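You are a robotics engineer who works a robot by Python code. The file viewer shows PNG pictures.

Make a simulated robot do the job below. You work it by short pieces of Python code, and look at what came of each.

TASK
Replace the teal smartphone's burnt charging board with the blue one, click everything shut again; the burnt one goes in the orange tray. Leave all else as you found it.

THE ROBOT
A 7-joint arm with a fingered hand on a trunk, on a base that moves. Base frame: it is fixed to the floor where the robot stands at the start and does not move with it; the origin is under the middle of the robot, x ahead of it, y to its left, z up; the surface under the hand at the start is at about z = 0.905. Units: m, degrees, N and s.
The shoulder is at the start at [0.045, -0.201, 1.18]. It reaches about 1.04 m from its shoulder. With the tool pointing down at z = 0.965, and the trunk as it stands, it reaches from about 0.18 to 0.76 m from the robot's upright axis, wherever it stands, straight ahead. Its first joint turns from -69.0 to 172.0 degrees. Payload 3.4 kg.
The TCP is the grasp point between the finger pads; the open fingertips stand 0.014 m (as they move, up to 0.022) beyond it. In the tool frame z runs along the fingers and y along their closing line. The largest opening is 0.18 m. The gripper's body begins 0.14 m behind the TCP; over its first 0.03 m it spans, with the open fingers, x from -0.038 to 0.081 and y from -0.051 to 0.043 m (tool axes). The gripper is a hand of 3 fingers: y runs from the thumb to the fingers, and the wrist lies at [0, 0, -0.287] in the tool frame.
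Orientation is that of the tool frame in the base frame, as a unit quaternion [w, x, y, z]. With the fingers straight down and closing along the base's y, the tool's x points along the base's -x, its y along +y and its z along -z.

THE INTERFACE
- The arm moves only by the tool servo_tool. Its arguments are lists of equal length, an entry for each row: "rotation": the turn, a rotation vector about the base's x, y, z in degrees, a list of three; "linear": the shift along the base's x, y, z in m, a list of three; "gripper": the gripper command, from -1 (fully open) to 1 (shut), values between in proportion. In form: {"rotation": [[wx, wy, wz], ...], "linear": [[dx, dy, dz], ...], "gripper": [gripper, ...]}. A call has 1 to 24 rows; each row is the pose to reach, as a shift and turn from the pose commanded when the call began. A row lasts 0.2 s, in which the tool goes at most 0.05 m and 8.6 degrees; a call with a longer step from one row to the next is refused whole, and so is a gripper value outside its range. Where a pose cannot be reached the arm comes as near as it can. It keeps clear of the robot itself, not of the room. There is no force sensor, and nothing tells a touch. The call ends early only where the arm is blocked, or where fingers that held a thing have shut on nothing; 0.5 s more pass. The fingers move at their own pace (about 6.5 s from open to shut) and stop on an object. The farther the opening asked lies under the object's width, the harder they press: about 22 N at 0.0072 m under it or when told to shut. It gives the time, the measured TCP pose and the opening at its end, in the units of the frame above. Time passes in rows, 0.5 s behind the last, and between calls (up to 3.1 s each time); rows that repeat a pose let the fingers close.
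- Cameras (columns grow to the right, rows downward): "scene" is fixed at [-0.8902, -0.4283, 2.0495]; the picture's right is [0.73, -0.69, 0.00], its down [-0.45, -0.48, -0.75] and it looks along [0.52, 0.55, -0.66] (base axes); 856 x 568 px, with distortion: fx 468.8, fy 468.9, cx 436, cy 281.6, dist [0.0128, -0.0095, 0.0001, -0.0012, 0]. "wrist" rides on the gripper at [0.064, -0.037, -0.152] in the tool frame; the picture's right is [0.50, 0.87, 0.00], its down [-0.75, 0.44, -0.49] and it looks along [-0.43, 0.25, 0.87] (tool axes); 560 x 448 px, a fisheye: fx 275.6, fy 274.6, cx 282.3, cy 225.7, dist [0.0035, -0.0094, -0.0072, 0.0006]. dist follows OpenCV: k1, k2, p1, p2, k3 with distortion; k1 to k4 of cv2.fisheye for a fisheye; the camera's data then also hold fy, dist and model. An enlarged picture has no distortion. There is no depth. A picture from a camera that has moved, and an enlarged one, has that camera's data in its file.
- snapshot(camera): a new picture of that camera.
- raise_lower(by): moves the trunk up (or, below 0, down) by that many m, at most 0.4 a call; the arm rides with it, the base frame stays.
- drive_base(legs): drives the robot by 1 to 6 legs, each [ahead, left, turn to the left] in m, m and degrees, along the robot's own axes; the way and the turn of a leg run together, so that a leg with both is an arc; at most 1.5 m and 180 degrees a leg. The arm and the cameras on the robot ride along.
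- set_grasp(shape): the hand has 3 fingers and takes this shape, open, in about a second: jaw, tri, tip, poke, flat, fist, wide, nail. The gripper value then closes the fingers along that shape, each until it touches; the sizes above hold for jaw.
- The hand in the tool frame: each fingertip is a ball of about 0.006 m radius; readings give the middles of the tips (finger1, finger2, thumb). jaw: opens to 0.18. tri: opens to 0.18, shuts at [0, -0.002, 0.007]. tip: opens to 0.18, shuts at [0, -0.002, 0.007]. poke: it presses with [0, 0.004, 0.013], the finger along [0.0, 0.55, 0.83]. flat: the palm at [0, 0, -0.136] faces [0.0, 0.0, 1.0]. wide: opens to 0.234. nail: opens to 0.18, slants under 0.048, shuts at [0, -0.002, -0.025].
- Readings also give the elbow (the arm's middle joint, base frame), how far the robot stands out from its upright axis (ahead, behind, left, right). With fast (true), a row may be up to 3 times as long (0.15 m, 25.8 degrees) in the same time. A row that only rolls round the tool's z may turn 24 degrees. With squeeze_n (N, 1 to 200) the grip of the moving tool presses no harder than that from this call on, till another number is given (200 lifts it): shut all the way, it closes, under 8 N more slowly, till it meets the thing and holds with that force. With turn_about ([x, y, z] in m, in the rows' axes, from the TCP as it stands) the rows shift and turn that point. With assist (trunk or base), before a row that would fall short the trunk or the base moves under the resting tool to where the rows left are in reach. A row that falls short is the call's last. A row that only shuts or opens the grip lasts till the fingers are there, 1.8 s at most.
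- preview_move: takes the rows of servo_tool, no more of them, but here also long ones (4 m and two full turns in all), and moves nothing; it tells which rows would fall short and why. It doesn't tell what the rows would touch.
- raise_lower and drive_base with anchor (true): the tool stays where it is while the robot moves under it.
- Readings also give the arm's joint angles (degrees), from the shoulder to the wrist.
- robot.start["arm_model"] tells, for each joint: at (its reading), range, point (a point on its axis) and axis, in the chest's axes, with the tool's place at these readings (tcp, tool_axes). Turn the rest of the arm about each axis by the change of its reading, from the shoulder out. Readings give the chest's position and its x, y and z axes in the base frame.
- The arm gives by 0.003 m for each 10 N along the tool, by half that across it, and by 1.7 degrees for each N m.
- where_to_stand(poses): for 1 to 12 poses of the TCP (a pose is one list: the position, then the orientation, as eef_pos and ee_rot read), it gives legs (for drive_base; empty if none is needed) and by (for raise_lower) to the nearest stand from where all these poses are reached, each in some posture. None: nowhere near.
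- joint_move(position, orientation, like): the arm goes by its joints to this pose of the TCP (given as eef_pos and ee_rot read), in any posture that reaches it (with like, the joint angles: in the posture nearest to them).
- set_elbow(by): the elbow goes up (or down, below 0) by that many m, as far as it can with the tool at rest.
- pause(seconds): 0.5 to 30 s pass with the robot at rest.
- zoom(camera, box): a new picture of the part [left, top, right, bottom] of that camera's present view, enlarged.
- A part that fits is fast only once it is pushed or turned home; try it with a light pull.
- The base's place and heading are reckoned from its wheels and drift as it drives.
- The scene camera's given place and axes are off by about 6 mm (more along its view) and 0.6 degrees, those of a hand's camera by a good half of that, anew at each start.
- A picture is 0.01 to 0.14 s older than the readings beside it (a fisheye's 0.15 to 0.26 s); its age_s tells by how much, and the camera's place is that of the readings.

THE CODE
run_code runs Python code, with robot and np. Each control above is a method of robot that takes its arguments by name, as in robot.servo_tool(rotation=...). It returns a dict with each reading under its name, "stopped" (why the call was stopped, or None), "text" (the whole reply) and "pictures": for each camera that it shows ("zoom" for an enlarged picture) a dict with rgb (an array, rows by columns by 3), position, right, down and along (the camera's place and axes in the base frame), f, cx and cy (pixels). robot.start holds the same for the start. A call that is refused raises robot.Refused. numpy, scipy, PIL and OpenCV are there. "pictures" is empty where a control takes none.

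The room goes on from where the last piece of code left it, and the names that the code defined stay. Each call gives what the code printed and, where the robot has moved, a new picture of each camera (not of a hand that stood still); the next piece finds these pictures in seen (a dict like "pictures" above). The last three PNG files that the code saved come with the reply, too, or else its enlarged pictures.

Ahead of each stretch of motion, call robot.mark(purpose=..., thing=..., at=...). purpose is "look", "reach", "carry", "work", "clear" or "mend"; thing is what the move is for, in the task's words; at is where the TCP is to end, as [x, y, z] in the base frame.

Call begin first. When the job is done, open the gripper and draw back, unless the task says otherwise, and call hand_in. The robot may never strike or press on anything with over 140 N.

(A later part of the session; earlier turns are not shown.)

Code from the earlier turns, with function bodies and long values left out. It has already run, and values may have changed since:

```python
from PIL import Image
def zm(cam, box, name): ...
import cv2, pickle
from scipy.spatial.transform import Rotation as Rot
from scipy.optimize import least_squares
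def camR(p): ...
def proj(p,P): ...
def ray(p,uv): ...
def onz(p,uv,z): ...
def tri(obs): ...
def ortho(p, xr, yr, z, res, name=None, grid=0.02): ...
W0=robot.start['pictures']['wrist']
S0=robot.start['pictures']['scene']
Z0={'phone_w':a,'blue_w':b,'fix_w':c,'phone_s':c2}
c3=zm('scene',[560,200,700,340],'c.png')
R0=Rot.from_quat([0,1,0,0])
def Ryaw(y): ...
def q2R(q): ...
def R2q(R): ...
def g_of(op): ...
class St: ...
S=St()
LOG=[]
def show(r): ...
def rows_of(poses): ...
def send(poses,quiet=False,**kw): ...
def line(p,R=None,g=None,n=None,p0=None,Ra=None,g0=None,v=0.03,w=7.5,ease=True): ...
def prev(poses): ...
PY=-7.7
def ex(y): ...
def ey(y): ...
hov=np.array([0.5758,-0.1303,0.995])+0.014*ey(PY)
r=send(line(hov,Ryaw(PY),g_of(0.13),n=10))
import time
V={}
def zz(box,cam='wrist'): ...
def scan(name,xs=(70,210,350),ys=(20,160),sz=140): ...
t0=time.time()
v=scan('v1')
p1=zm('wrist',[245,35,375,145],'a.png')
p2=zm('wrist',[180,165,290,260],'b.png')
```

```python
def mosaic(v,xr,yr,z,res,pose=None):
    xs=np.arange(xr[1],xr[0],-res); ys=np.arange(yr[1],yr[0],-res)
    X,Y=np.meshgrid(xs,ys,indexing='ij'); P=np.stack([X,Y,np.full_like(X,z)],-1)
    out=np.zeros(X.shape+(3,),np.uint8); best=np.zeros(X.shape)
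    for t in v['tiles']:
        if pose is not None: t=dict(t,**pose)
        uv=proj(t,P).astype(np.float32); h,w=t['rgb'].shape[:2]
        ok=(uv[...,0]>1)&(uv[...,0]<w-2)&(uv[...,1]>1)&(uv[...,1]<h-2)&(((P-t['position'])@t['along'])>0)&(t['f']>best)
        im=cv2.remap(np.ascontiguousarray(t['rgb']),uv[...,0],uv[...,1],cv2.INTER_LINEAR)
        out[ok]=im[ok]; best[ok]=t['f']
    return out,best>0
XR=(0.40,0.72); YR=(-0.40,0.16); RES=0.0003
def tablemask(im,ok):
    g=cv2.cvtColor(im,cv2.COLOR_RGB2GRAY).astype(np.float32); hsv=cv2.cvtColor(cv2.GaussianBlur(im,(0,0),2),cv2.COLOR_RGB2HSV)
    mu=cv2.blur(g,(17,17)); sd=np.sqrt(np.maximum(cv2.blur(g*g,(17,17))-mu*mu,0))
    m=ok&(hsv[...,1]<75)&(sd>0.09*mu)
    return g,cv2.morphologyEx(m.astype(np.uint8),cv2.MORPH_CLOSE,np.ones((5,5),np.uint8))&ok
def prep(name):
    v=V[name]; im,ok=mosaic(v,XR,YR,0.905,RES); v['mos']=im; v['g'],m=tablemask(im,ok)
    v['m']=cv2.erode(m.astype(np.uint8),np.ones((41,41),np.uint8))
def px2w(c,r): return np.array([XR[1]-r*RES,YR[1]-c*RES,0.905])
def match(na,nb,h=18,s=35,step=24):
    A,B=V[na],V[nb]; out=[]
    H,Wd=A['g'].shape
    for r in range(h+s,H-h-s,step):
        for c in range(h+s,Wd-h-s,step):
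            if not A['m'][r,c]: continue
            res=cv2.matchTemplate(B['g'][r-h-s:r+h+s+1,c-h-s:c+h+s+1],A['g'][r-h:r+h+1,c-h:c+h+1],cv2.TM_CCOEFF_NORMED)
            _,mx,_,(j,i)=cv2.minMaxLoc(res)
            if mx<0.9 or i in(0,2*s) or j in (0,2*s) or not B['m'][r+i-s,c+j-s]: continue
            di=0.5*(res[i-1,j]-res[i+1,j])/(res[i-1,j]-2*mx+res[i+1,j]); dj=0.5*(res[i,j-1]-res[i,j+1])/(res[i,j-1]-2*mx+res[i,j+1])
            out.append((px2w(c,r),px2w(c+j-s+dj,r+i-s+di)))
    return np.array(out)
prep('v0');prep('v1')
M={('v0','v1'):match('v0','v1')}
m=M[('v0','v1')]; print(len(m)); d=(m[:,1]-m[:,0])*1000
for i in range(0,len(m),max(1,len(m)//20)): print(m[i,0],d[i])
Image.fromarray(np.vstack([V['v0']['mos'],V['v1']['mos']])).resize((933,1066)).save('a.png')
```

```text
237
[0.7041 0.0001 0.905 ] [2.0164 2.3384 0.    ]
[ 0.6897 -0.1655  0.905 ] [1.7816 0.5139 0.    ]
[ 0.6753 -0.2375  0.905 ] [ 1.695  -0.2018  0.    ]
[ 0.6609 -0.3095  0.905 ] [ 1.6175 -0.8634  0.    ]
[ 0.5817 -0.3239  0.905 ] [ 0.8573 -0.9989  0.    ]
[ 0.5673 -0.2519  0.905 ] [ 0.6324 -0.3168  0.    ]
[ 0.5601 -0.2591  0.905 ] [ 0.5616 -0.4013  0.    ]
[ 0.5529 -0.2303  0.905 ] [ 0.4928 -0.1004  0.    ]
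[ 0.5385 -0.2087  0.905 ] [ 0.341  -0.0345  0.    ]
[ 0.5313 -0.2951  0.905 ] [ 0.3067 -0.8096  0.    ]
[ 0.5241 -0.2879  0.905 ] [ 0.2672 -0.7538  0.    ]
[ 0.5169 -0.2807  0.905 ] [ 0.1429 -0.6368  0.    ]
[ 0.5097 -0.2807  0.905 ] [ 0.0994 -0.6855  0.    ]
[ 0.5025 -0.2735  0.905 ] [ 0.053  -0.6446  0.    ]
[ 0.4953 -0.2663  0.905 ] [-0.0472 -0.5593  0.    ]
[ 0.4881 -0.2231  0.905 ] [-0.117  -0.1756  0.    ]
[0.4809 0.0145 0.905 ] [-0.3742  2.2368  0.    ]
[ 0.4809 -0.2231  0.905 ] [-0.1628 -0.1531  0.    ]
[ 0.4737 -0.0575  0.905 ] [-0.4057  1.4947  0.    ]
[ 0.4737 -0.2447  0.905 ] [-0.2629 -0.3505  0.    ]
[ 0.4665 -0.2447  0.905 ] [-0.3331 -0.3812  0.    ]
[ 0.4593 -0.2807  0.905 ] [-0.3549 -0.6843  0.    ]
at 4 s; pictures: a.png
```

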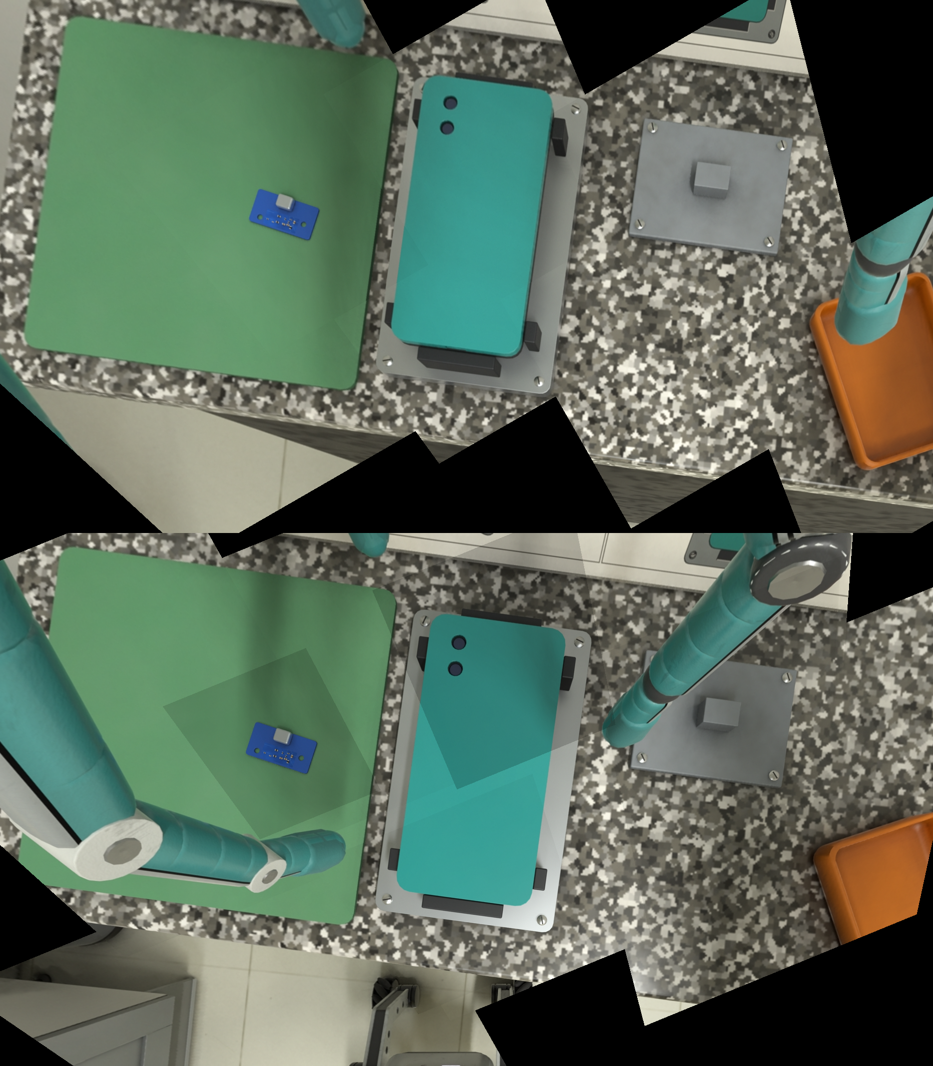

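```python
V['v0']['last']=V['v0']['read']
TC=np.array([0.064,-0.037,-0.152]); RC=Rot.from_matrix(R0.inv().as_matrix()@camR(W0).T)  # camera in tool
def campose(p): return np.array(p['position'],float),Rot.from_matrix(camR(p).T)
HE=np.zeros(6)
def ba(verbose=True):
    global HE
    names=list(V); idx={n:i for i,n in enumerate(names)}
    base=[campose(V[n]['full']) for n in names]
    rays={}
    for (a_,b_),m in M.items():
        if len(m)<3: continue
        pa,Ra=base[idx[a_]]; pb,Rb=base[idx[b_]]
        rays[(a_,b_)]=(Ra.inv().apply(m[:,0]-pa),Rb.inv().apply(m[:,1]-pb))
    rd=[]
    for n in names:
        l=V[n]['last']; Rt=q2R(l['ee_rot']); rd.append((np.array(l['eef_pos'])+Rt.apply(TC),Rt*RC,Rt))
    def poses(x): return [(base[i][0]+x[6+6*i:9+6*i]*1e-3,Rot.from_rotvec(x[9+6*i:12+6*i]*1e-2)*base[i][1]) for i in range(len(names))]
    def f(x):
        P=poses(x); out=[x[:3]/3,x[3:6]/0.6]
        for i,n in enumerate(names):
            Rt=rd[i][2]
            for (p,R) in (base[i],rd[i][:2]):
                out.append((P[i][0]-p-Rt.apply(x[:3])*1e-3)/0.001)
                out.append(((P[i][1]*R.inv()).as_rotvec()-Rt.apply(x[3:6])*1e-2)/0.003)
        for (a_,b_),(ra,rb) in rays.items():
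            q=[]
            for n,r_ in ((a_,ra),(b_,rb)):
                p,R=P[idx[n]]; d=R.apply(r_); q.append(p+d*((0.905-p[2])/d[:,2])[:,None])
            e=((q[0]-q[1])[:,:2]/0.00015).ravel(); out.append(e/(1+(e/2)**2)**0.25)
        return np.concatenate(out)
    x0=np.concatenate([HE]+[V[n].get('x',np.zeros(6)) for n in names])
    s=least_squares(f,x0); HE=s.x[:6]; P=poses(s.x)
    for i,n in enumerate(names):
        V[n]['x']=s.x[6+6*i:12+6*i]; Rm=P[i][1].as_matrix()
        V[n]['pose']=dict(position=P[i][0],right=Rm[:,0],down=Rm[:,1],along=Rm[:,2])
        if verbose: print(n,'vs pic',V[n]['x'],'vs read',(P[i][0]-rd[i][0])*1000)
    print('HE',HE,'rms mm',np.sqrt(np.mean(s.fun[6+12*len(names):]**2))*0.15)
def C(n,t): return dict(t,**V[n]['pose'])
ba()
L={}
for n,u,t,v_ in [('sFL',(523,202),p1,(456,399)),('sFR',(304,42),p1,(104,152)),('sBR',(26,387),p2,(59,265)),('cam1',(228.3,450),p2,(427,322.5)),('cam2',(205,474.5),p2,(392.5,379)),
                  ('postFR_top_out_near',(276,90),p1,(70,243)),('postBR_top_out_far',(49,383),p2,(80,232)),('bar_top_R',(367,88),p1,(206,212))]:
    L[n]=tri([(C('v0',Z0['phone_w']),u),(C('v1',t),v_)]); print(n,L[n])
Image.fromarray(V['v1']['tiles'][-2]['rgb']).save('a.png'); Image.fromarray(V['v1']['tiles'][-1]['rgb']).save('b.png')
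Image.fromarray(Z0['phone_w']['rgb'][0:300,240:560]).resize((960,900),Image.BICUBIC).save('c.png')
```

```text
v1 vs pic [-0.028  -0.4475 -3.3468 -0.1214 -0.0355  0.0696] vs read [ 0.484  -0.9279 -2.7151]
v0 vs pic [ 0.7084  0.4803 -1.1556 -0.1171  0.0271  0.0931] vs read [ 0.6084 -1.0197 -2.7556]
HE [-0.4754 -0.4538  2.4246  0.1929 -0.0087 -0.0623] rms mm 0.045545536007638554
sFL (array([ 0.5008, -0.076 ,  0.9111]), [0.00018, 0.00018])
sFR (array([ 0.4888, -0.1649,  0.9133]), [0.00011, 0.00011])
sBR (array([ 0.6474, -0.1861,  0.9137]), [0.00017, 0.00017])
cam1 (array([ 0.6217, -0.1179,  0.9334]), [7e-05, 7e-05])
cam2 (array([ 0.6357, -0.1197,  0.933 ]), [0.00012, 0.00012])
postFR_top_out_near (array([ 0.5056, -0.1654,  0.9159]), [0.00029, 0.00029])
postBR_top_out_far (array([ 0.6313, -0.1816,  0.9274]), [0.00011, 0.00011])
bar_top_R (array([ 0.4905, -0.1421,  0.9177]), [3e-05, 3e-05])
at 4 s; pictures: a.png, b.png, c.png
```

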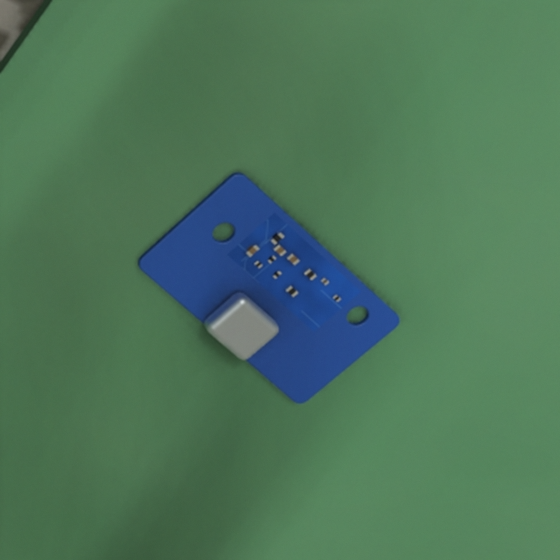

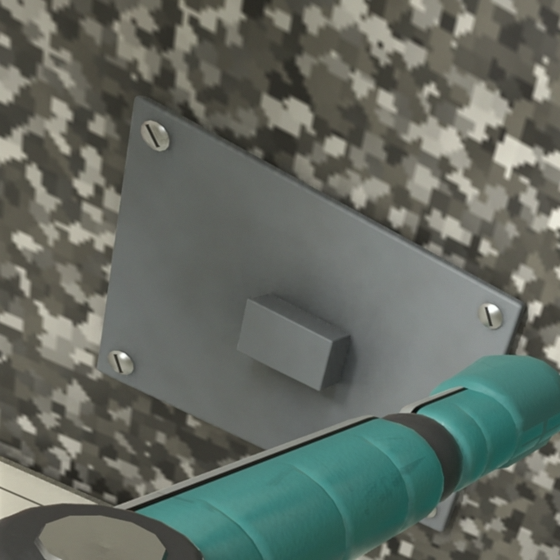

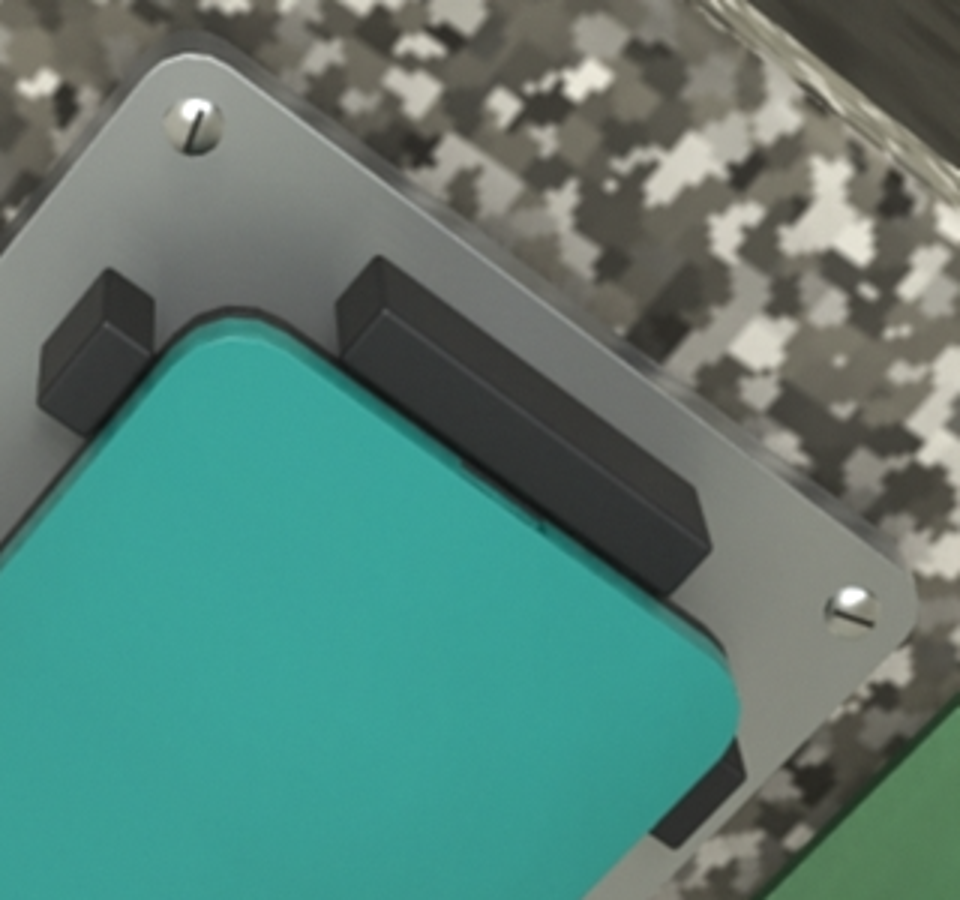

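```python
SC=dict(position=np.array(S0['position']),right=np.array(S0['right']),down=np.array(S0['down']),along=np.array(S0['along']))
stiles=[zz(b,'scene') for b in ([580,225,700,305],[670,290,790,370],[625,260,715,320])]
def corr(n,P):
    # mosaic point (uncorrected) -> corrected table point
    v=V[n]; p,R=campose(v['full']); p2_,R2=campose(v['pose']); d=R2.apply(R.inv().apply(P-p)); return p2_+d*((0.905-p2_[2])/d[:,2])[:,None]
def fit_scene(Pw,dcam,sig=0.0003):
    p0,Rs0=campose(S0)
    def f(x):
        p=p0+x[:3]*1e-3; R=Rot.from_rotvec(x[3:]*1e-2)*Rs0; d=R.apply(dcam)
        e=np.cross(Pw-p,d/np.linalg.norm(d,axis=1)[:,None]).ravel()/sig
        return np.concatenate([e/(1+(e/2)**2)**0.25,x[:3]/7,x[3:]/1.2])
    s=least_squares(f,np.zeros(6)); Rm=(Rot.from_rotvec(s.x[3:]*1e-2)*Rs0).as_matrix(); print(s.x,np.sqrt(np.mean(s.fun[:-6]**2))*sig)
    return dict(position=p0+s.x[:3]*1e-3,right=Rm[:,0],down=Rm[:,1],along=Rm[:,2])
Pw=np.array([L['sFL'][0],L['sBR'][0],L['cam1'][0]]); uv=np.array([(190,369),(651,326),(461,232)])
SC=fit_scene(Pw,ray(Z0['wide_s'],uv)@camR(S0).T,0.001)
vs=dict(tiles=[dict(t,**SC) for t in stiles+[Z0['wide_s'],c3]]); im,ok=mosaic(vs,XR,YR,0.905,RES)
vs['g'],m_=tablemask(im,ok); vs['m']=cv2.erode(m_.astype(np.uint8),np.ones((41,41),np.uint8))
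V['s']=vs; ms=match('v0','s',s=15,step=16); ms1=match('v1','s',s=15,step=16); del V['s']; print(len(ms),len(ms1))
Pw=np.vstack([corr('v0',ms[:,0]),corr('v1',ms1[:,0])]); dc=(np.vstack([ms[:,1],ms1[:,1]])-SC['position'])@camR(SC).T
print(Pw.min(0),Pw.max(0))
SC=fit_scene(Pw,dc); SCdata=(ms,ms1,dc)
def CS(t): return dict(t,**SC)
ps=CS(Z0['phone_s'])
print('cam1',tri([(C('v0',Z0['phone_w']),(228.3,450)),(C('v1',p2),(427,322.5)),(ps,(446,145))]))
print('cam2',tri([(C('v0',Z0['phone_w']),(205,474.5)),(C('v1',p2),(392.5,379)),(ps,(480,122.5))]))
print('sBR',tri([(C('v1',p2),(59,265)),(ps,(752,298))]))
print('bar top R',tri([(C('v1',p1),(206,212)),(C('v0',Z0['phone_w']),(240+385/3,308/3)),(ps,(281,484))]))
print('post BR top',tri([(C('v1',p2),(80,232)),(ps,(723,275))]))
Image.fromarray(im).resize((933,533)).save('a.png')
Image.fromarray(ps['rgb'][270:540,70:475]).resize((1215,810),Image.BICUBIC).save('b.png')
Image.fromarray(ps['rgb'][170:440,450:855]).resize((1215,810),Image.BICUBIC).save('c.png')
```

```text
[ 1.64   -1.7729  0.853  -0.212  -0.8821 -1.0378] 0.00029675698696057616
202 244
[ 0.4275 -0.3869  0.905 ] [0.7091 0.1486 0.905 ]
[14.6577  7.4224 -5.7138 -0.314  -0.721  -1.4315] 5.1035935832525434e-05
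cam1 (array([ 0.6218, -0.118 ,  0.9334]), [0.0001, 6e-05, 7e-05])
cam2 (array([ 0.6355, -0.1198,  0.9332]), [0.00017, 0.00011, 0.00014])
sBR (array([ 0.6476, -0.1862,  0.9137]), [8e-05, 8e-05])
bar top R (array([ 0.4912, -0.1422,  0.928 ]), [0.00016, 0.00033, 0.00024])
post BR top (array([ 0.6307, -0.1814,  0.9286]), [7e-05, 7e-05])
at 4 s; pictures: a.png, b.png, c.png
```

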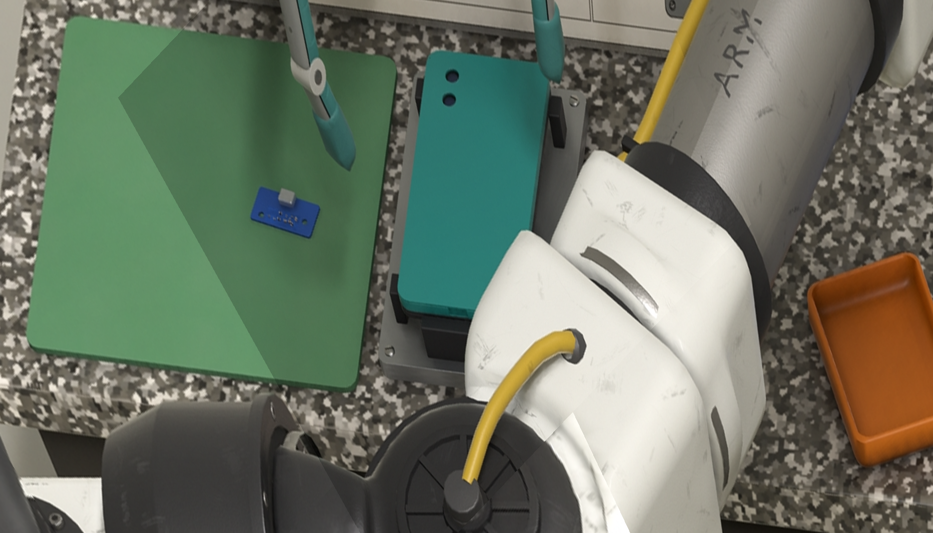

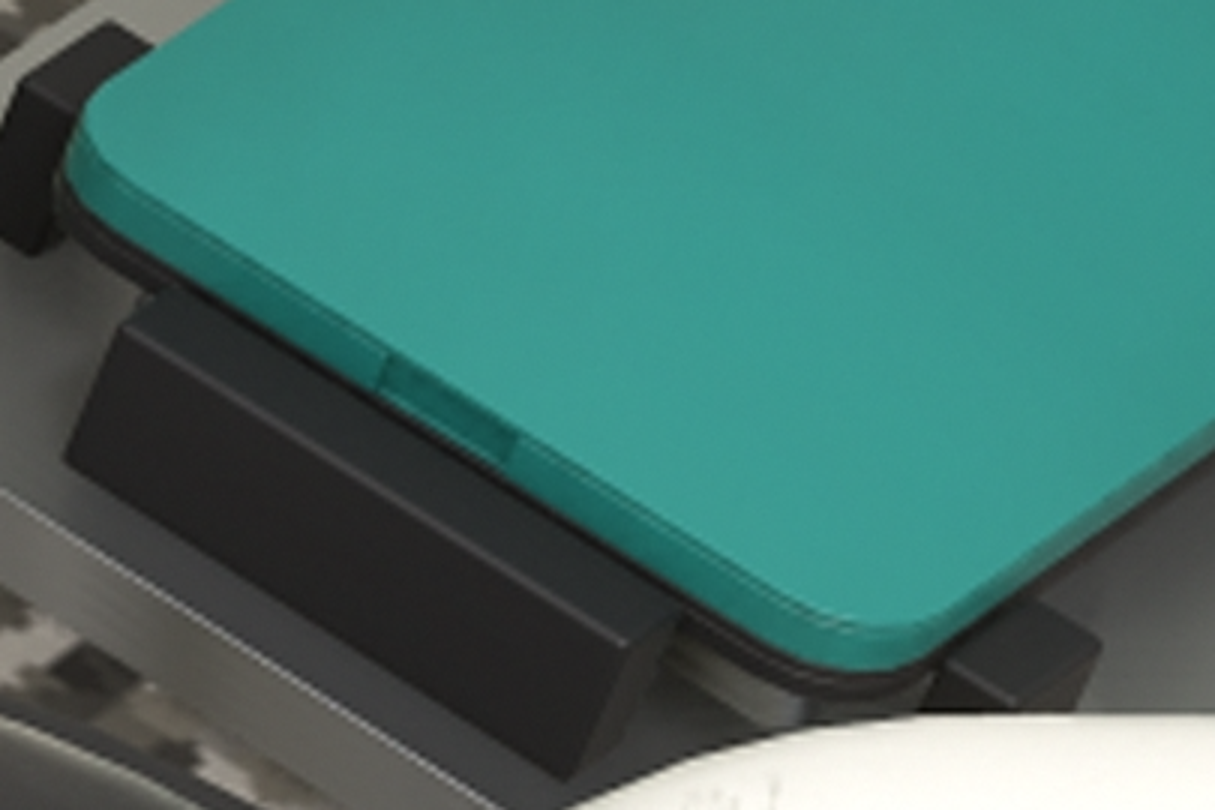

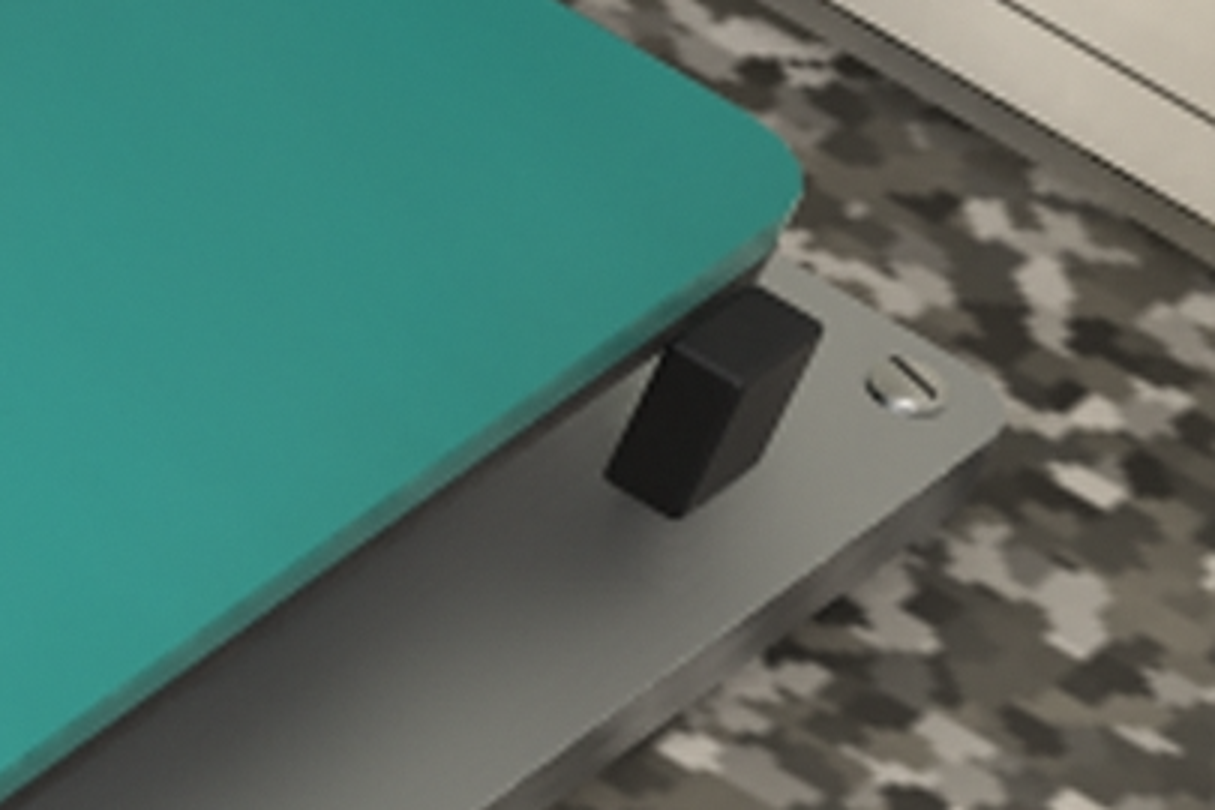

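```python
def teal_rect(v,z,pose,xr=(0.48,0.67),yr=(-0.19,-0.07),res=0.00015):
    im,ok=mosaic(v,xr,yr,z,res,pose); hsv=cv2.cvtColor(im,cv2.COLOR_RGB2HSV)
    m=((hsv[...,0]>80)&(hsv[...,0]<95)&(hsv[...,1]>90)&(hsv[...,2]>85)).astype(np.uint8)
    cs,_=cv2.findContours(m,cv2.RETR_EXTERNAL,cv2.CHAIN_APPROX_NONE); rc=cv2.minAreaRect(max(cs,key=cv2.contourArea))
    print(z,round(xr[1]-rc[0][1]*res,4), round(yr[1]-rc[0][0]*res,4), np.array(rc[1])*res, rc[2]); return im,rc
for z in (0.933,0.934,0.935): im,rc=teal_rect(V['v1'],z,V['v1']['pose'])
def onplane(p,uv,P0,n):
    d=ray(p,uv); return p['position']+d*(np.dot(P0-p['position'],n)/np.dot(d,n))
im,rc=teal_rect(V['v1'],0.934,V['v1']['pose'])
PC=np.array([0.67-rc[0][1]*0.00015,-0.07-rc[0][0]*0.00015,0.934]); PY=-rc[2] if rc[2]<45 else 90-rc[2]
Ln=max(rc[1])*0.00015
for uv in [(600,487),(595,498),(585,523),(580,535)]:
    print(uv,onplane(ps,(70+uv[0]/3,270+uv[1]/3),PC-ex(PY)*Ln/2,ex(PY)))
def toolpose(l): return np.array(l['eef_pos']),q2R(l['ee_rot'])
def tips_w(l): p,R=toolpose(l); return p+R.apply(np.array(l['fingertips']))
def zoom_at(P,half,cam='wrist',pose=None):
    base=dict(S0,**SC) if cam=='scene' else dict(W0,**pose)
    u=proj(base,P); hx=half*(1.5 if cam=='scene' else 1)
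    t=zz([u[0]-hx,u[1]-half,u[0]+hx,u[1]+half],cam); return dict(t,**(SC if cam=='scene' else pose))
def ball(im,t,P,r,col=(255,0,0),sc=1):
    d=P-t['position']; D=np.linalg.norm(d); d/=D; a_=np.cross(d,[0,1,0]); a_/=np.linalg.norm(a_); b_=np.cross(d,a_)
    th=np.linspace(0,2*np.pi,40); pts=proj(t,P+r*(np.outer(np.cos(th),a_)+np.outer(np.sin(th),b_)))*sc
    cv2.polylines(im,[np.round(pts*16).astype(np.int32)],True,col,1,cv2.LINE_AA,4); cv2.drawMarker(im,tuple(int(round(x)) for x in proj(t,P)*sc),col,0,7,1)
T=tips_w(S.last); ims=[];imw=[]; TZ=[]
for P in T:
    t=zoom_at(P+[0,0,0.008],8,'scene'); o=t['rgb'].copy(); ball(o,t,P,0.006); ims.append(o[:,180:680])
    tw=zoom_at(P,35,'wrist',V['v1']['pose']); o=tw['rgb'].copy(); ball(o,tw,P,0.006); imw.append(o); TZ.append((t,tw))
Image.fromarray(np.hstack([i[:560] for i in ims])).save('a.png'); Image.fromarray(np.hstack(imw)).save('b.png')
```

```text
0.933 0.5742 -0.1315 [0.0716 0.1469] 7.696051120758057
0.934 0.5739 -0.1314 [0.0714 0.1462] 7.594643592834473
0.935 0.5736 -0.1316 [0.071  0.1455] 7.666804790496826
0.934 0.5739 -0.1314 [0.0714 0.1462] 7.594643592834473
(600, 487) [ 0.4998 -0.1342  0.9326]
(595, 498) [ 0.4998 -0.1342  0.9315]
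(585, 523) [ 0.4998 -0.1343  0.929 ]
(580, 535) [ 0.4998 -0.1343  0.9277]
at 4 s; pictures: a.png, b.png
```

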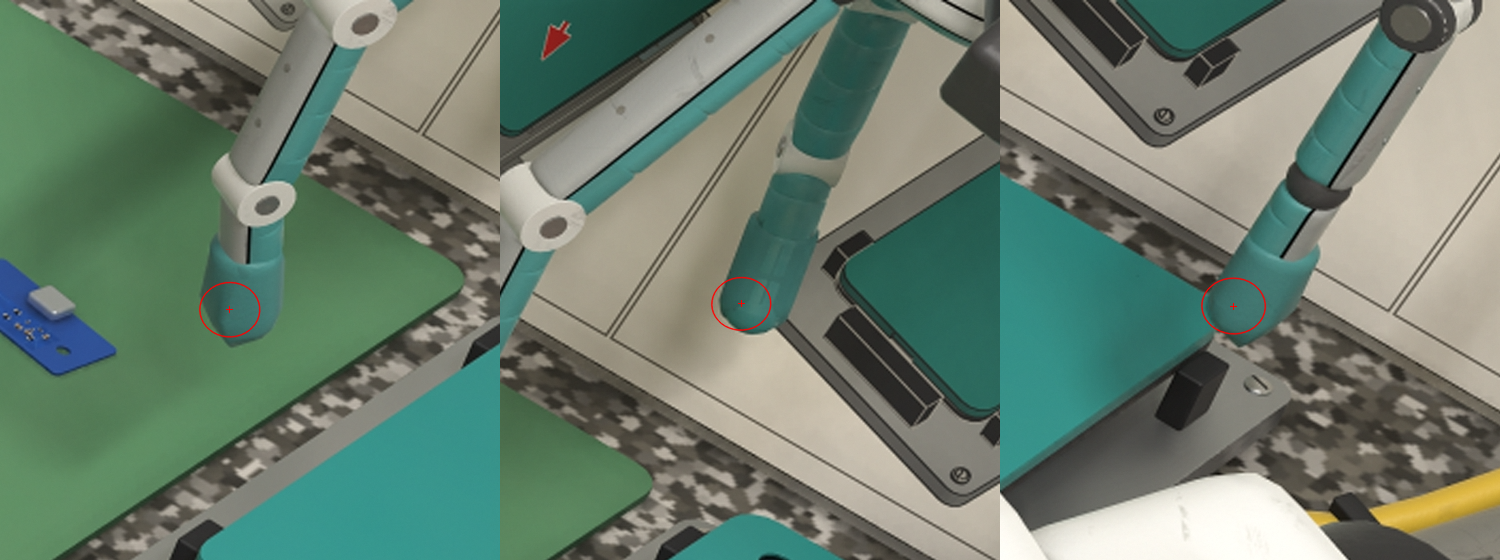

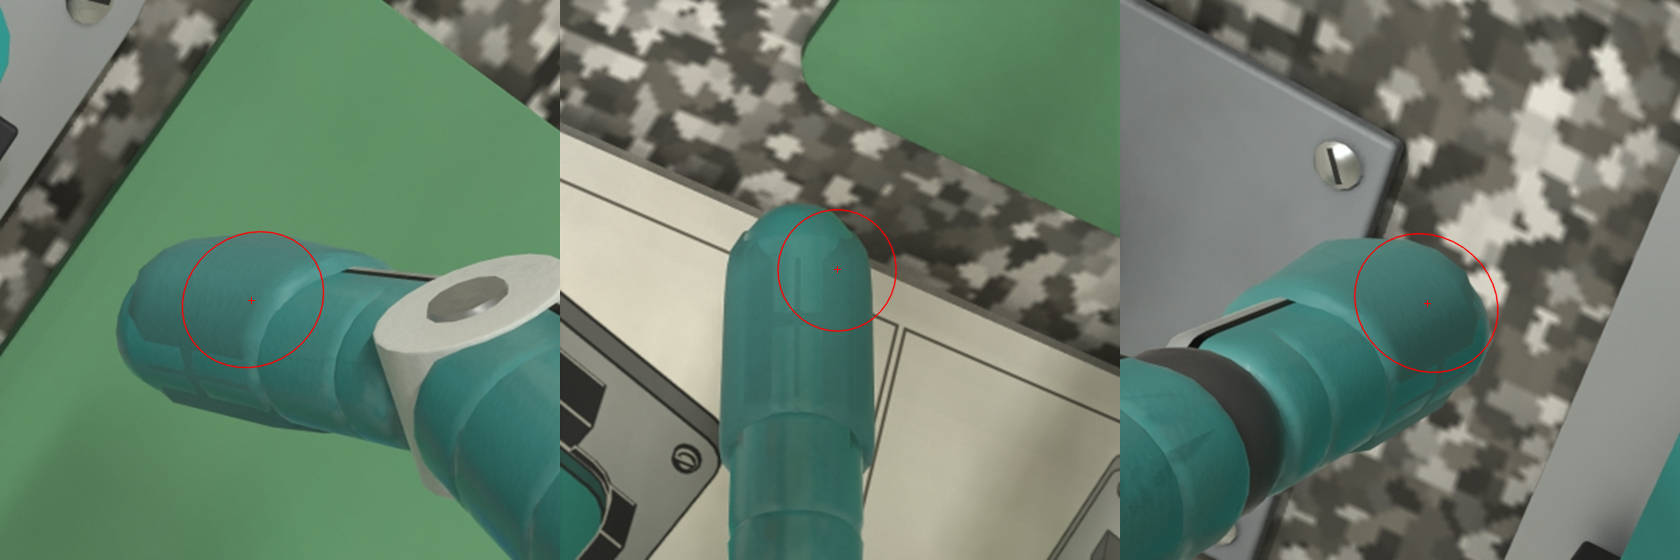

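```python
j1=C('v1',zz([435,175,495,235])); j3=C('v1',zz([55,175,115,235])); j2=C('v1',zz([200,275,360,435]))
js=CS(zz([648,228,723,290]))
Image.fromarray(np.hstack([j3['rgb'],j2['rgb'],j1['rgb']])).save('a.png'); Image.fromarray(js['rgb']).resize((js['rgb'].shape[1]*2,js['rgb'].shape[0]*2),Image.BICUBIC).save('b.png'); print(js['rgb'].shape)
```

```text
Traceback (most recent call last):
  File "code15", line 2, in <module>
    js=CS(zz([648,228,723,290]))
          ~~^^^^^^^^^^^^^^^^^^^
  File "code10", line 3, in zz
    def zz(box,cam='wrist'): return robot.zoom(camera=cam,box=[int(round(x)) for x in box])['pictures']['zoom']
                                    ~~~~~~~~~~^^^^^^^^^^^^^^^^^^^^^^^^^^^^^^^^^^^^^^^^^^^^^
Refused: 648 is not a number from 0 to 560
at 4 s; pictures: 049_zoom.png, 050_zoom.png, 051_zoom.png
```

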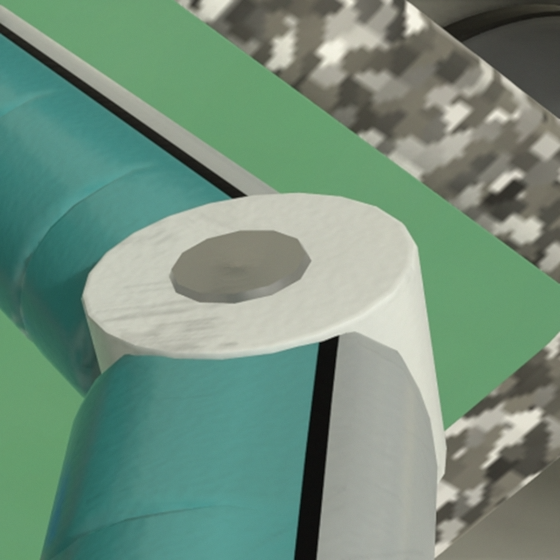

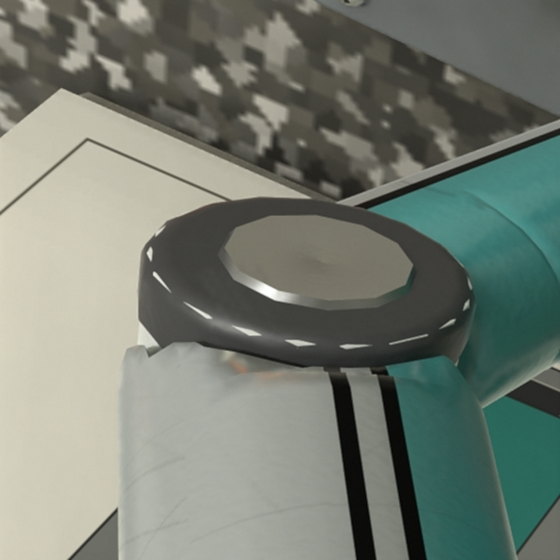

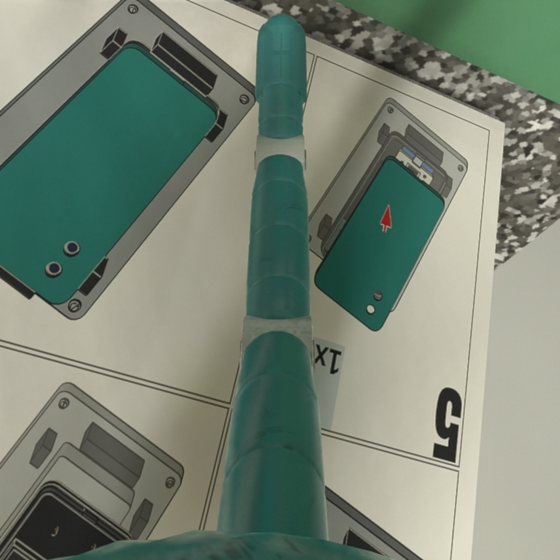

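```python
pt,Rt=toolpose(S.last)
def intool(P,l=None):
    p,R=toolpose(l or S.last); return R.inv().apply(np.asarray(P)-p)
U=[np.array([np.cos(a_),np.sin(a_),0]) for a_ in np.radians([30,150,270])]; N=[np.array([-u[1],u[0],0]) for u in U]
def rep(n,P,k):
    q=intool(P); print(n,'tool',q*1000,'radial %.1f side %.1f z %.1f'%(q@U[k]*1000,q@N[k]*1000,q[2]*1000))
X,e=tri([(j1,(241,262)),(TZ[1][0],(180+57,226))]); print(e); rep('f1 mid',X,0)
X,e=tri([(TZ[0][1],(468,297)),(TZ[0][0],(180+268,205))]); print(e); rep('f1 distal',X,0)
X,e=tri([(j3,(317,258)),(TZ[2][0],(180+410,18))]); print(e); rep('thumb mid',X,2)
# finger2 joint edges, on the plane z(tool)=const of the corresponding f1 joints
Xm=tri([(j1,(241,262)),(TZ[1][0],(180+57,226))])[0]; Xd=tri([(TZ[0][1],(468,297)),(TZ[0][0],(180+268,205))])[0]
for uv in [(243,330),(311,330)]: rep('f2 mid edge',onz(j2,uv,Xm[2]),1)
for uv in [(256,150),(304.5,150)]: rep('f2 dist edge',onz(j2,uv,Xd[2]),1)
for uv in [(725-560,300),(871-560,300)]: rep('f2 tip edge',onz(TZ[1][1],uv,T[1][2]+0.005),1)
```

```text
[0.00066, 0.00066]
f1 mid tool [ 66.7996  29.9941 -77.9955] radial 72.8 side -7.4 z -78.0
[0.00058, 0.00058]
f1 distal tool [ 70.7897  33.1104 -27.394 ] radial 77.9 side -6.7 z -27.4
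[0.00041, 0.00041]
thumb mid tool [  6.0989 -79.6358 -81.4487] radial 79.6 side 6.1 z -81.4
f2 mid edge tool [-62.4292  24.5458 -78.0519] radial 66.3 side 10.0 z -78.1
f2 mid edge tool [-55.9137  35.8456 -78.005 ] radial 66.3 side -3.1 z -78.0
f2 dist edge tool [-72.7552  30.4919 -27.4429] radial 78.3 side 10.0 z -27.4
f2 dist edge tool [-66.3335  41.6235 -27.3968] radial 78.3 side -2.9 z -27.4
f2 tip edge tool [-66.5308  25.8889   3.1591] radial 70.6 side 10.8 z 3.2
f2 tip edge tool [-59.2871  38.4428   3.2111] radial 70.6 side -3.6 z 3.2
at 4 s; pictures: none, as the robot has not moved
```

```python
js=CS(zz([648,228,723,278],'scene'))
Image.fromarray(js['rgb']).resize((js['rgb'].shape[1]*2,js['rgb'].shape[0]*2),Image.BICUBIC).save('b.png'); print(js['rgb'].shape)
pairs=[((j1,(241,262)),(TZ[1][0],(237,226))),((TZ[0][1],(468,297)),(TZ[0][0],(448,205))),((j3,(317,258)),(TZ[2][0],(590,18)))]
p0,Rs0=campose(S0)
def f(x):
    p=p0+x[:3]*1e-3; R=Rot.from_rotvec(x[3:]*1e-2)*Rs0; d=R.apply(dc)
    e=np.cross(Pw-p,d/np.linalg.norm(d,axis=1)[:,None]).ravel()/0.0002
    ex_=[]
    for (w,uw),(s_,us) in pairs:
        d1=ray(w,uw); d2=R.apply(camR(s_)@ray(s_,us)); n=np.cross(d1,d2); ex_.append(n@(p-w['position'])/np.linalg.norm(n)/0.00005)
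    return np.concatenate([e/(1+(e/2)**2)**0.25,x[:3]/7,x[3:]/1.2,ex_])
s=least_squares(f,np.zeros(6)); print(s.x,np.sqrt(np.mean(s.fun[:-9]**2))*0.2,s.fun[-3:]*0.05)
for (w,uw),(s_,us) in pairs: print(proj(js,s_['position']+ray(s_,us)*1.8)*2+0.5, s_['f'],s_['cx'],s_['cy'],s_['rgb'].shape)
print(js['f'],js['cx'],js['cy'])
```

```text
(569, 856, 3)
[13.7424  4.7513 -9.8811 -0.2075 -0.923  -1.3217] 0.11766024040211112 [-0.7695 -0.7163  0.5564]
[317.5141 757.377 ] 7341.4 -3295.7 543.5 (569, 856, 3)
[ 171.0715 1022.1951] 7341.4 -2984.0 340.4 (569, 856, 3)
[1261.9013  976.9681] 7341.4 -3592.1 184.5 (569, 856, 3)
5338.1 -2410.2 609.3
at 4 s; pictures: b.png
```

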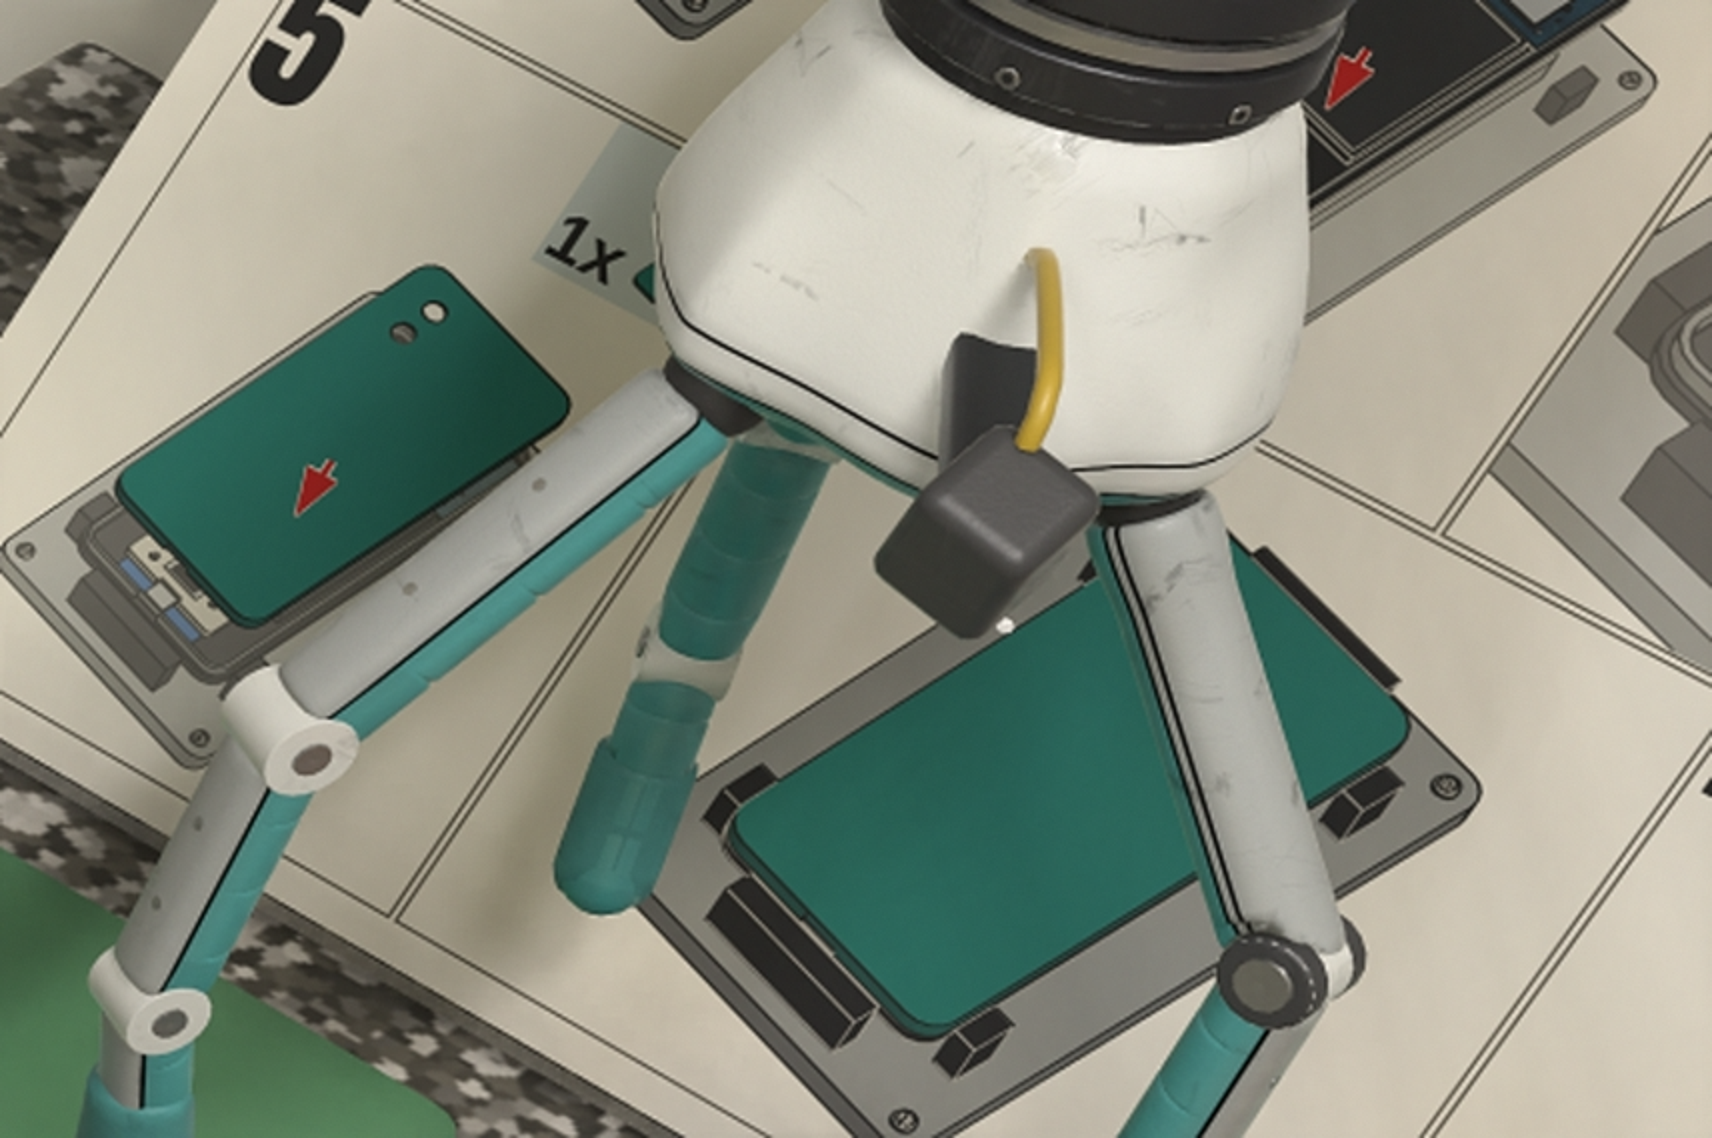

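```python
PY=-7.65
def rect_view(tiles,ctr,yaw,hx,hy,z,res,name=None,grid=0.01):
    # picture up = +a (along yaw), left = +b
    A=np.arange(hx,-hx,-res); B=np.arange(hy,-hy,-res); a_,b_=np.meshgrid(A,B,indexing='ij')
    P=np.array([ctr[0],ctr[1],z])+a_[...,None]*ex(yaw)+b_[...,None]*ey(yaw)
    out=np.zeros(a_.shape+(3,),np.uint8); best=np.zeros(a_.shape)
    for t in tiles:
        uv=proj(t,P).astype(np.float32); h,w=t['rgb'].shape[:2]
        ok=(uv[...,0]>1)&(uv[...,0]<w-2)&(uv[...,1]>1)&(uv[...,1]<h-2)&(t['f']>best)
        im=cv2.remap(np.ascontiguousarray(t['rgb']),uv[...,0],uv[...,1],cv2.INTER_CUBIC); out[ok]=im[ok]; best[ok]=t['f']
    o=out.copy()
    if grid:
        for x in np.arange(-np.floor(hx/grid),np.floor(hx/grid)+1)*grid:
            r=int(round((hx-x)/res)); cv2.putText(o,'%.0f'%(x*1000),(2,r+4),0,0.4,(255,255,0),1)
            for y in np.arange(-np.floor(hy/grid),np.floor(hy/grid)+1)*grid:
                c=int(round((hy-y)/res)); cv2.drawMarker(o,(c,r),(255,0,0),0,5,1)
                if x==0: cv2.putText(o,'%.0f'%(y*1000),(c-10,12),0,0.4,(255,255,0),1)
    if name: Image.fromarray(o).save(name)
    return out,o
def tiles(n): return [C(n,t) for t in V[n]['tiles']]
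_=rect_view(tiles('v1'),PC,PY,0.09,0.06,0.928,0.0002,'a.png')
DL=np.array([-0.0034,-0.0021,0.0])
ims=[];imw=[]
for k in range(3):
    t,tw=TZ[k]; o=t['rgb'].copy(); ow=tw['rgb'].copy()
    for dz,col in ((0,(255,0,0)),(0.002,(255,255,0))):
        P=T[k]+Rt.apply(DL+[0,0,dz]); ball(o,t,P,0.006,col); ball(ow,tw,P,0.006,col)
    ims.append(cv2.resize(o[200:380,330:510],None,fx=3,fy=3,interpolation=cv2.INTER_CUBIC)); imw.append(ow)
Image.fromarray(np.hstack(ims)).save('b.png'); Image.fromarray(np.hstack(imw)).save('c.png')
```

```text
at 4 s; pictures: a.png, b.png, c.png
```

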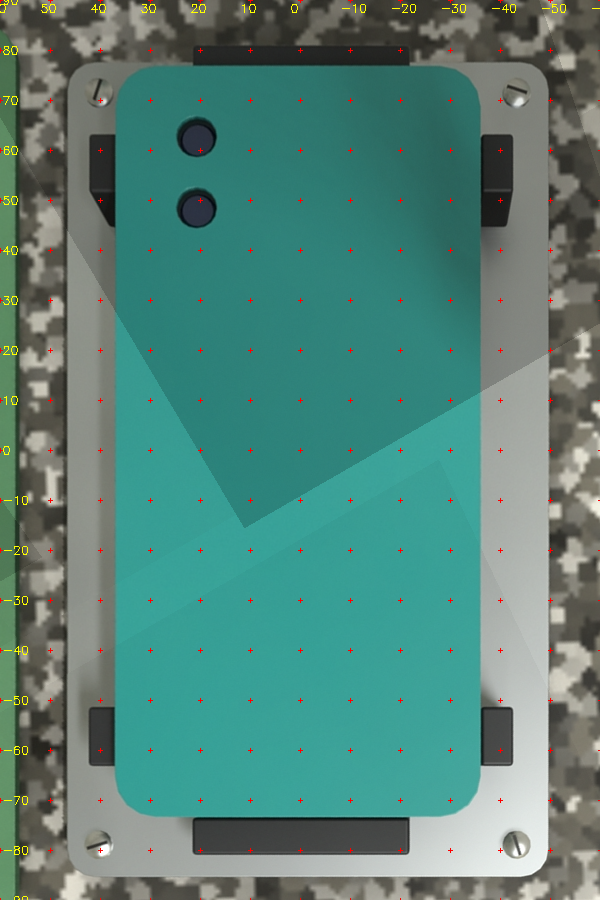

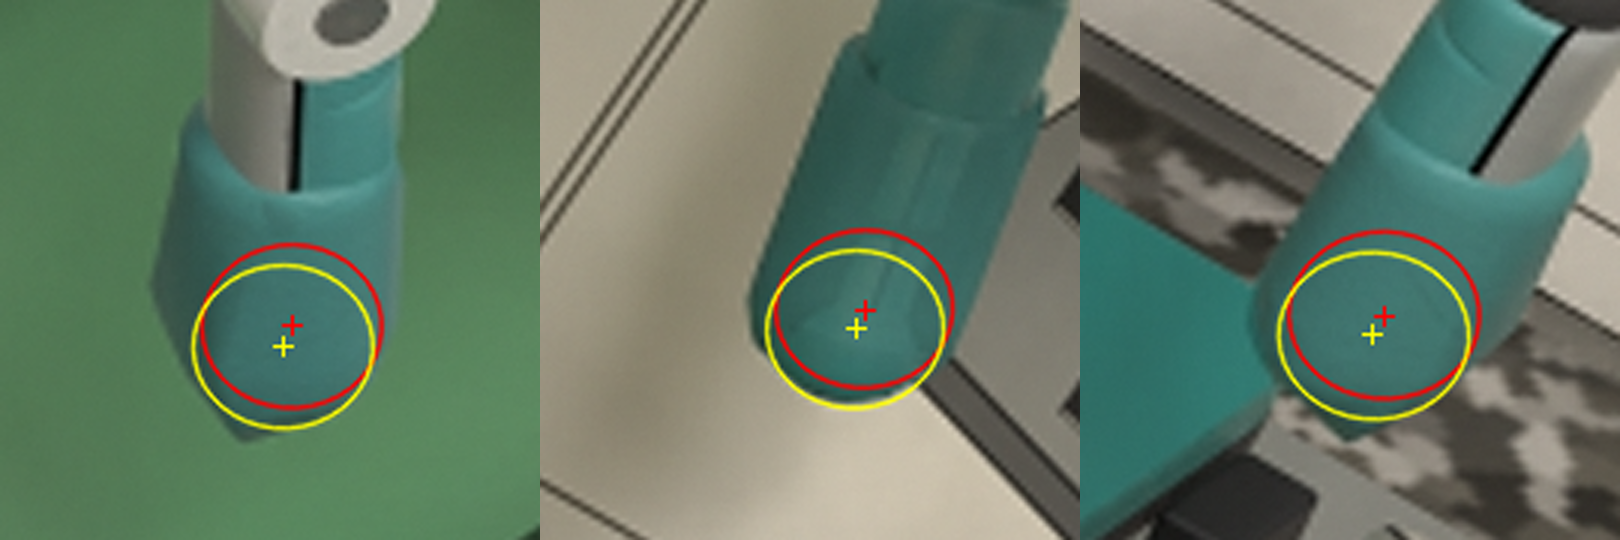

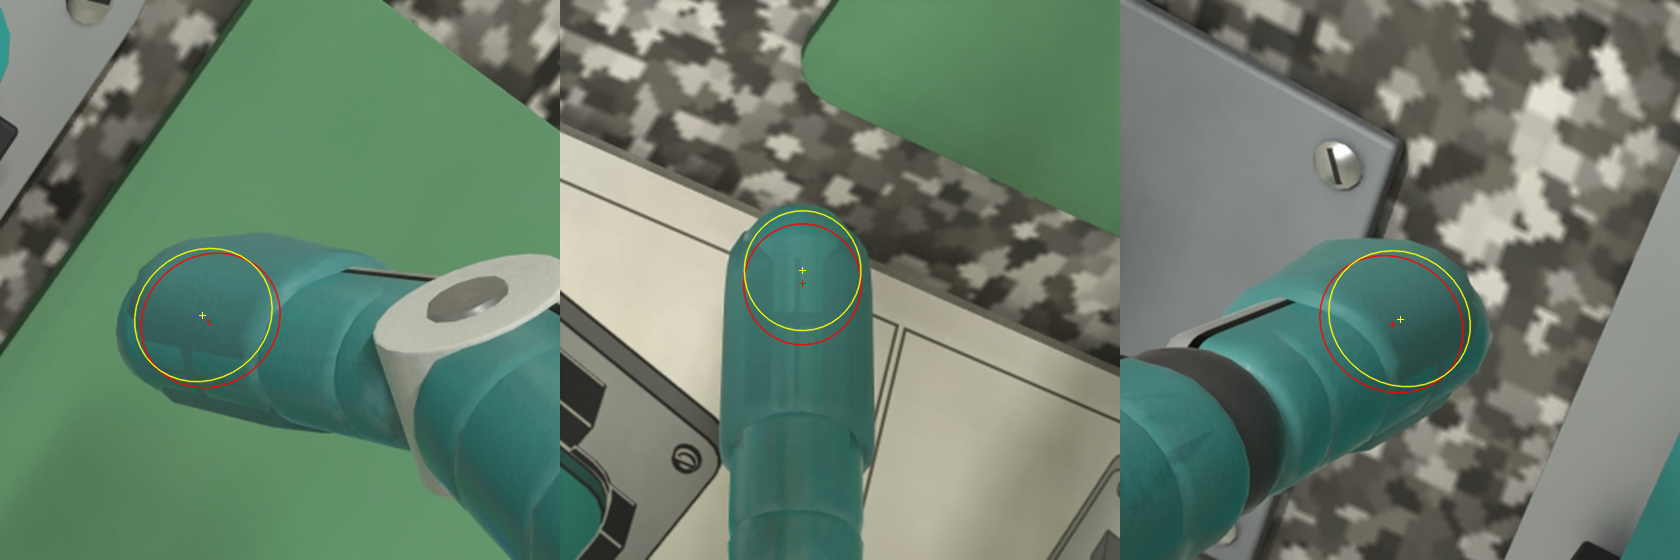

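```python
DL=np.array([-0.0034,-0.0023,0.0015])
def to_robot(Pv,R): return np.array(Pv,float)-R.apply(DL)
Rc=Ryaw(PY)
gv=PC+0.020*ey(PY); gv[2]=0.932+0.0075
gp=to_robot(gv,Rc); print(gp)
robot.mark(purpose='reach',thing="teal smartphone's back cover",at=gp.tolist())
r=send(line(gp,Rc,g_of(0.122),n=8))
```

```text
[ 0.5735 -0.1088  0.941 ]
t 6.1 stop None pos [0.5725, -0.1079, 0.9419] cmd [ 0.5735 -0.1088  0.941 ] zyx [-7.68 -0.02  0.23] open 0.1213 
 tips [[0.0592, 0.0334, 0.0071], [-0.0576, 0.0348, 0.0075], [-0.0006, -0.0681, 0.0072]] 
 q [101.6, 36.2, -92.5, 87.5, -84.8, 91.7, 148.9] chest [0.0295, -0.0046, 1.18]
at 6 s; pictures: scene, wrist
```

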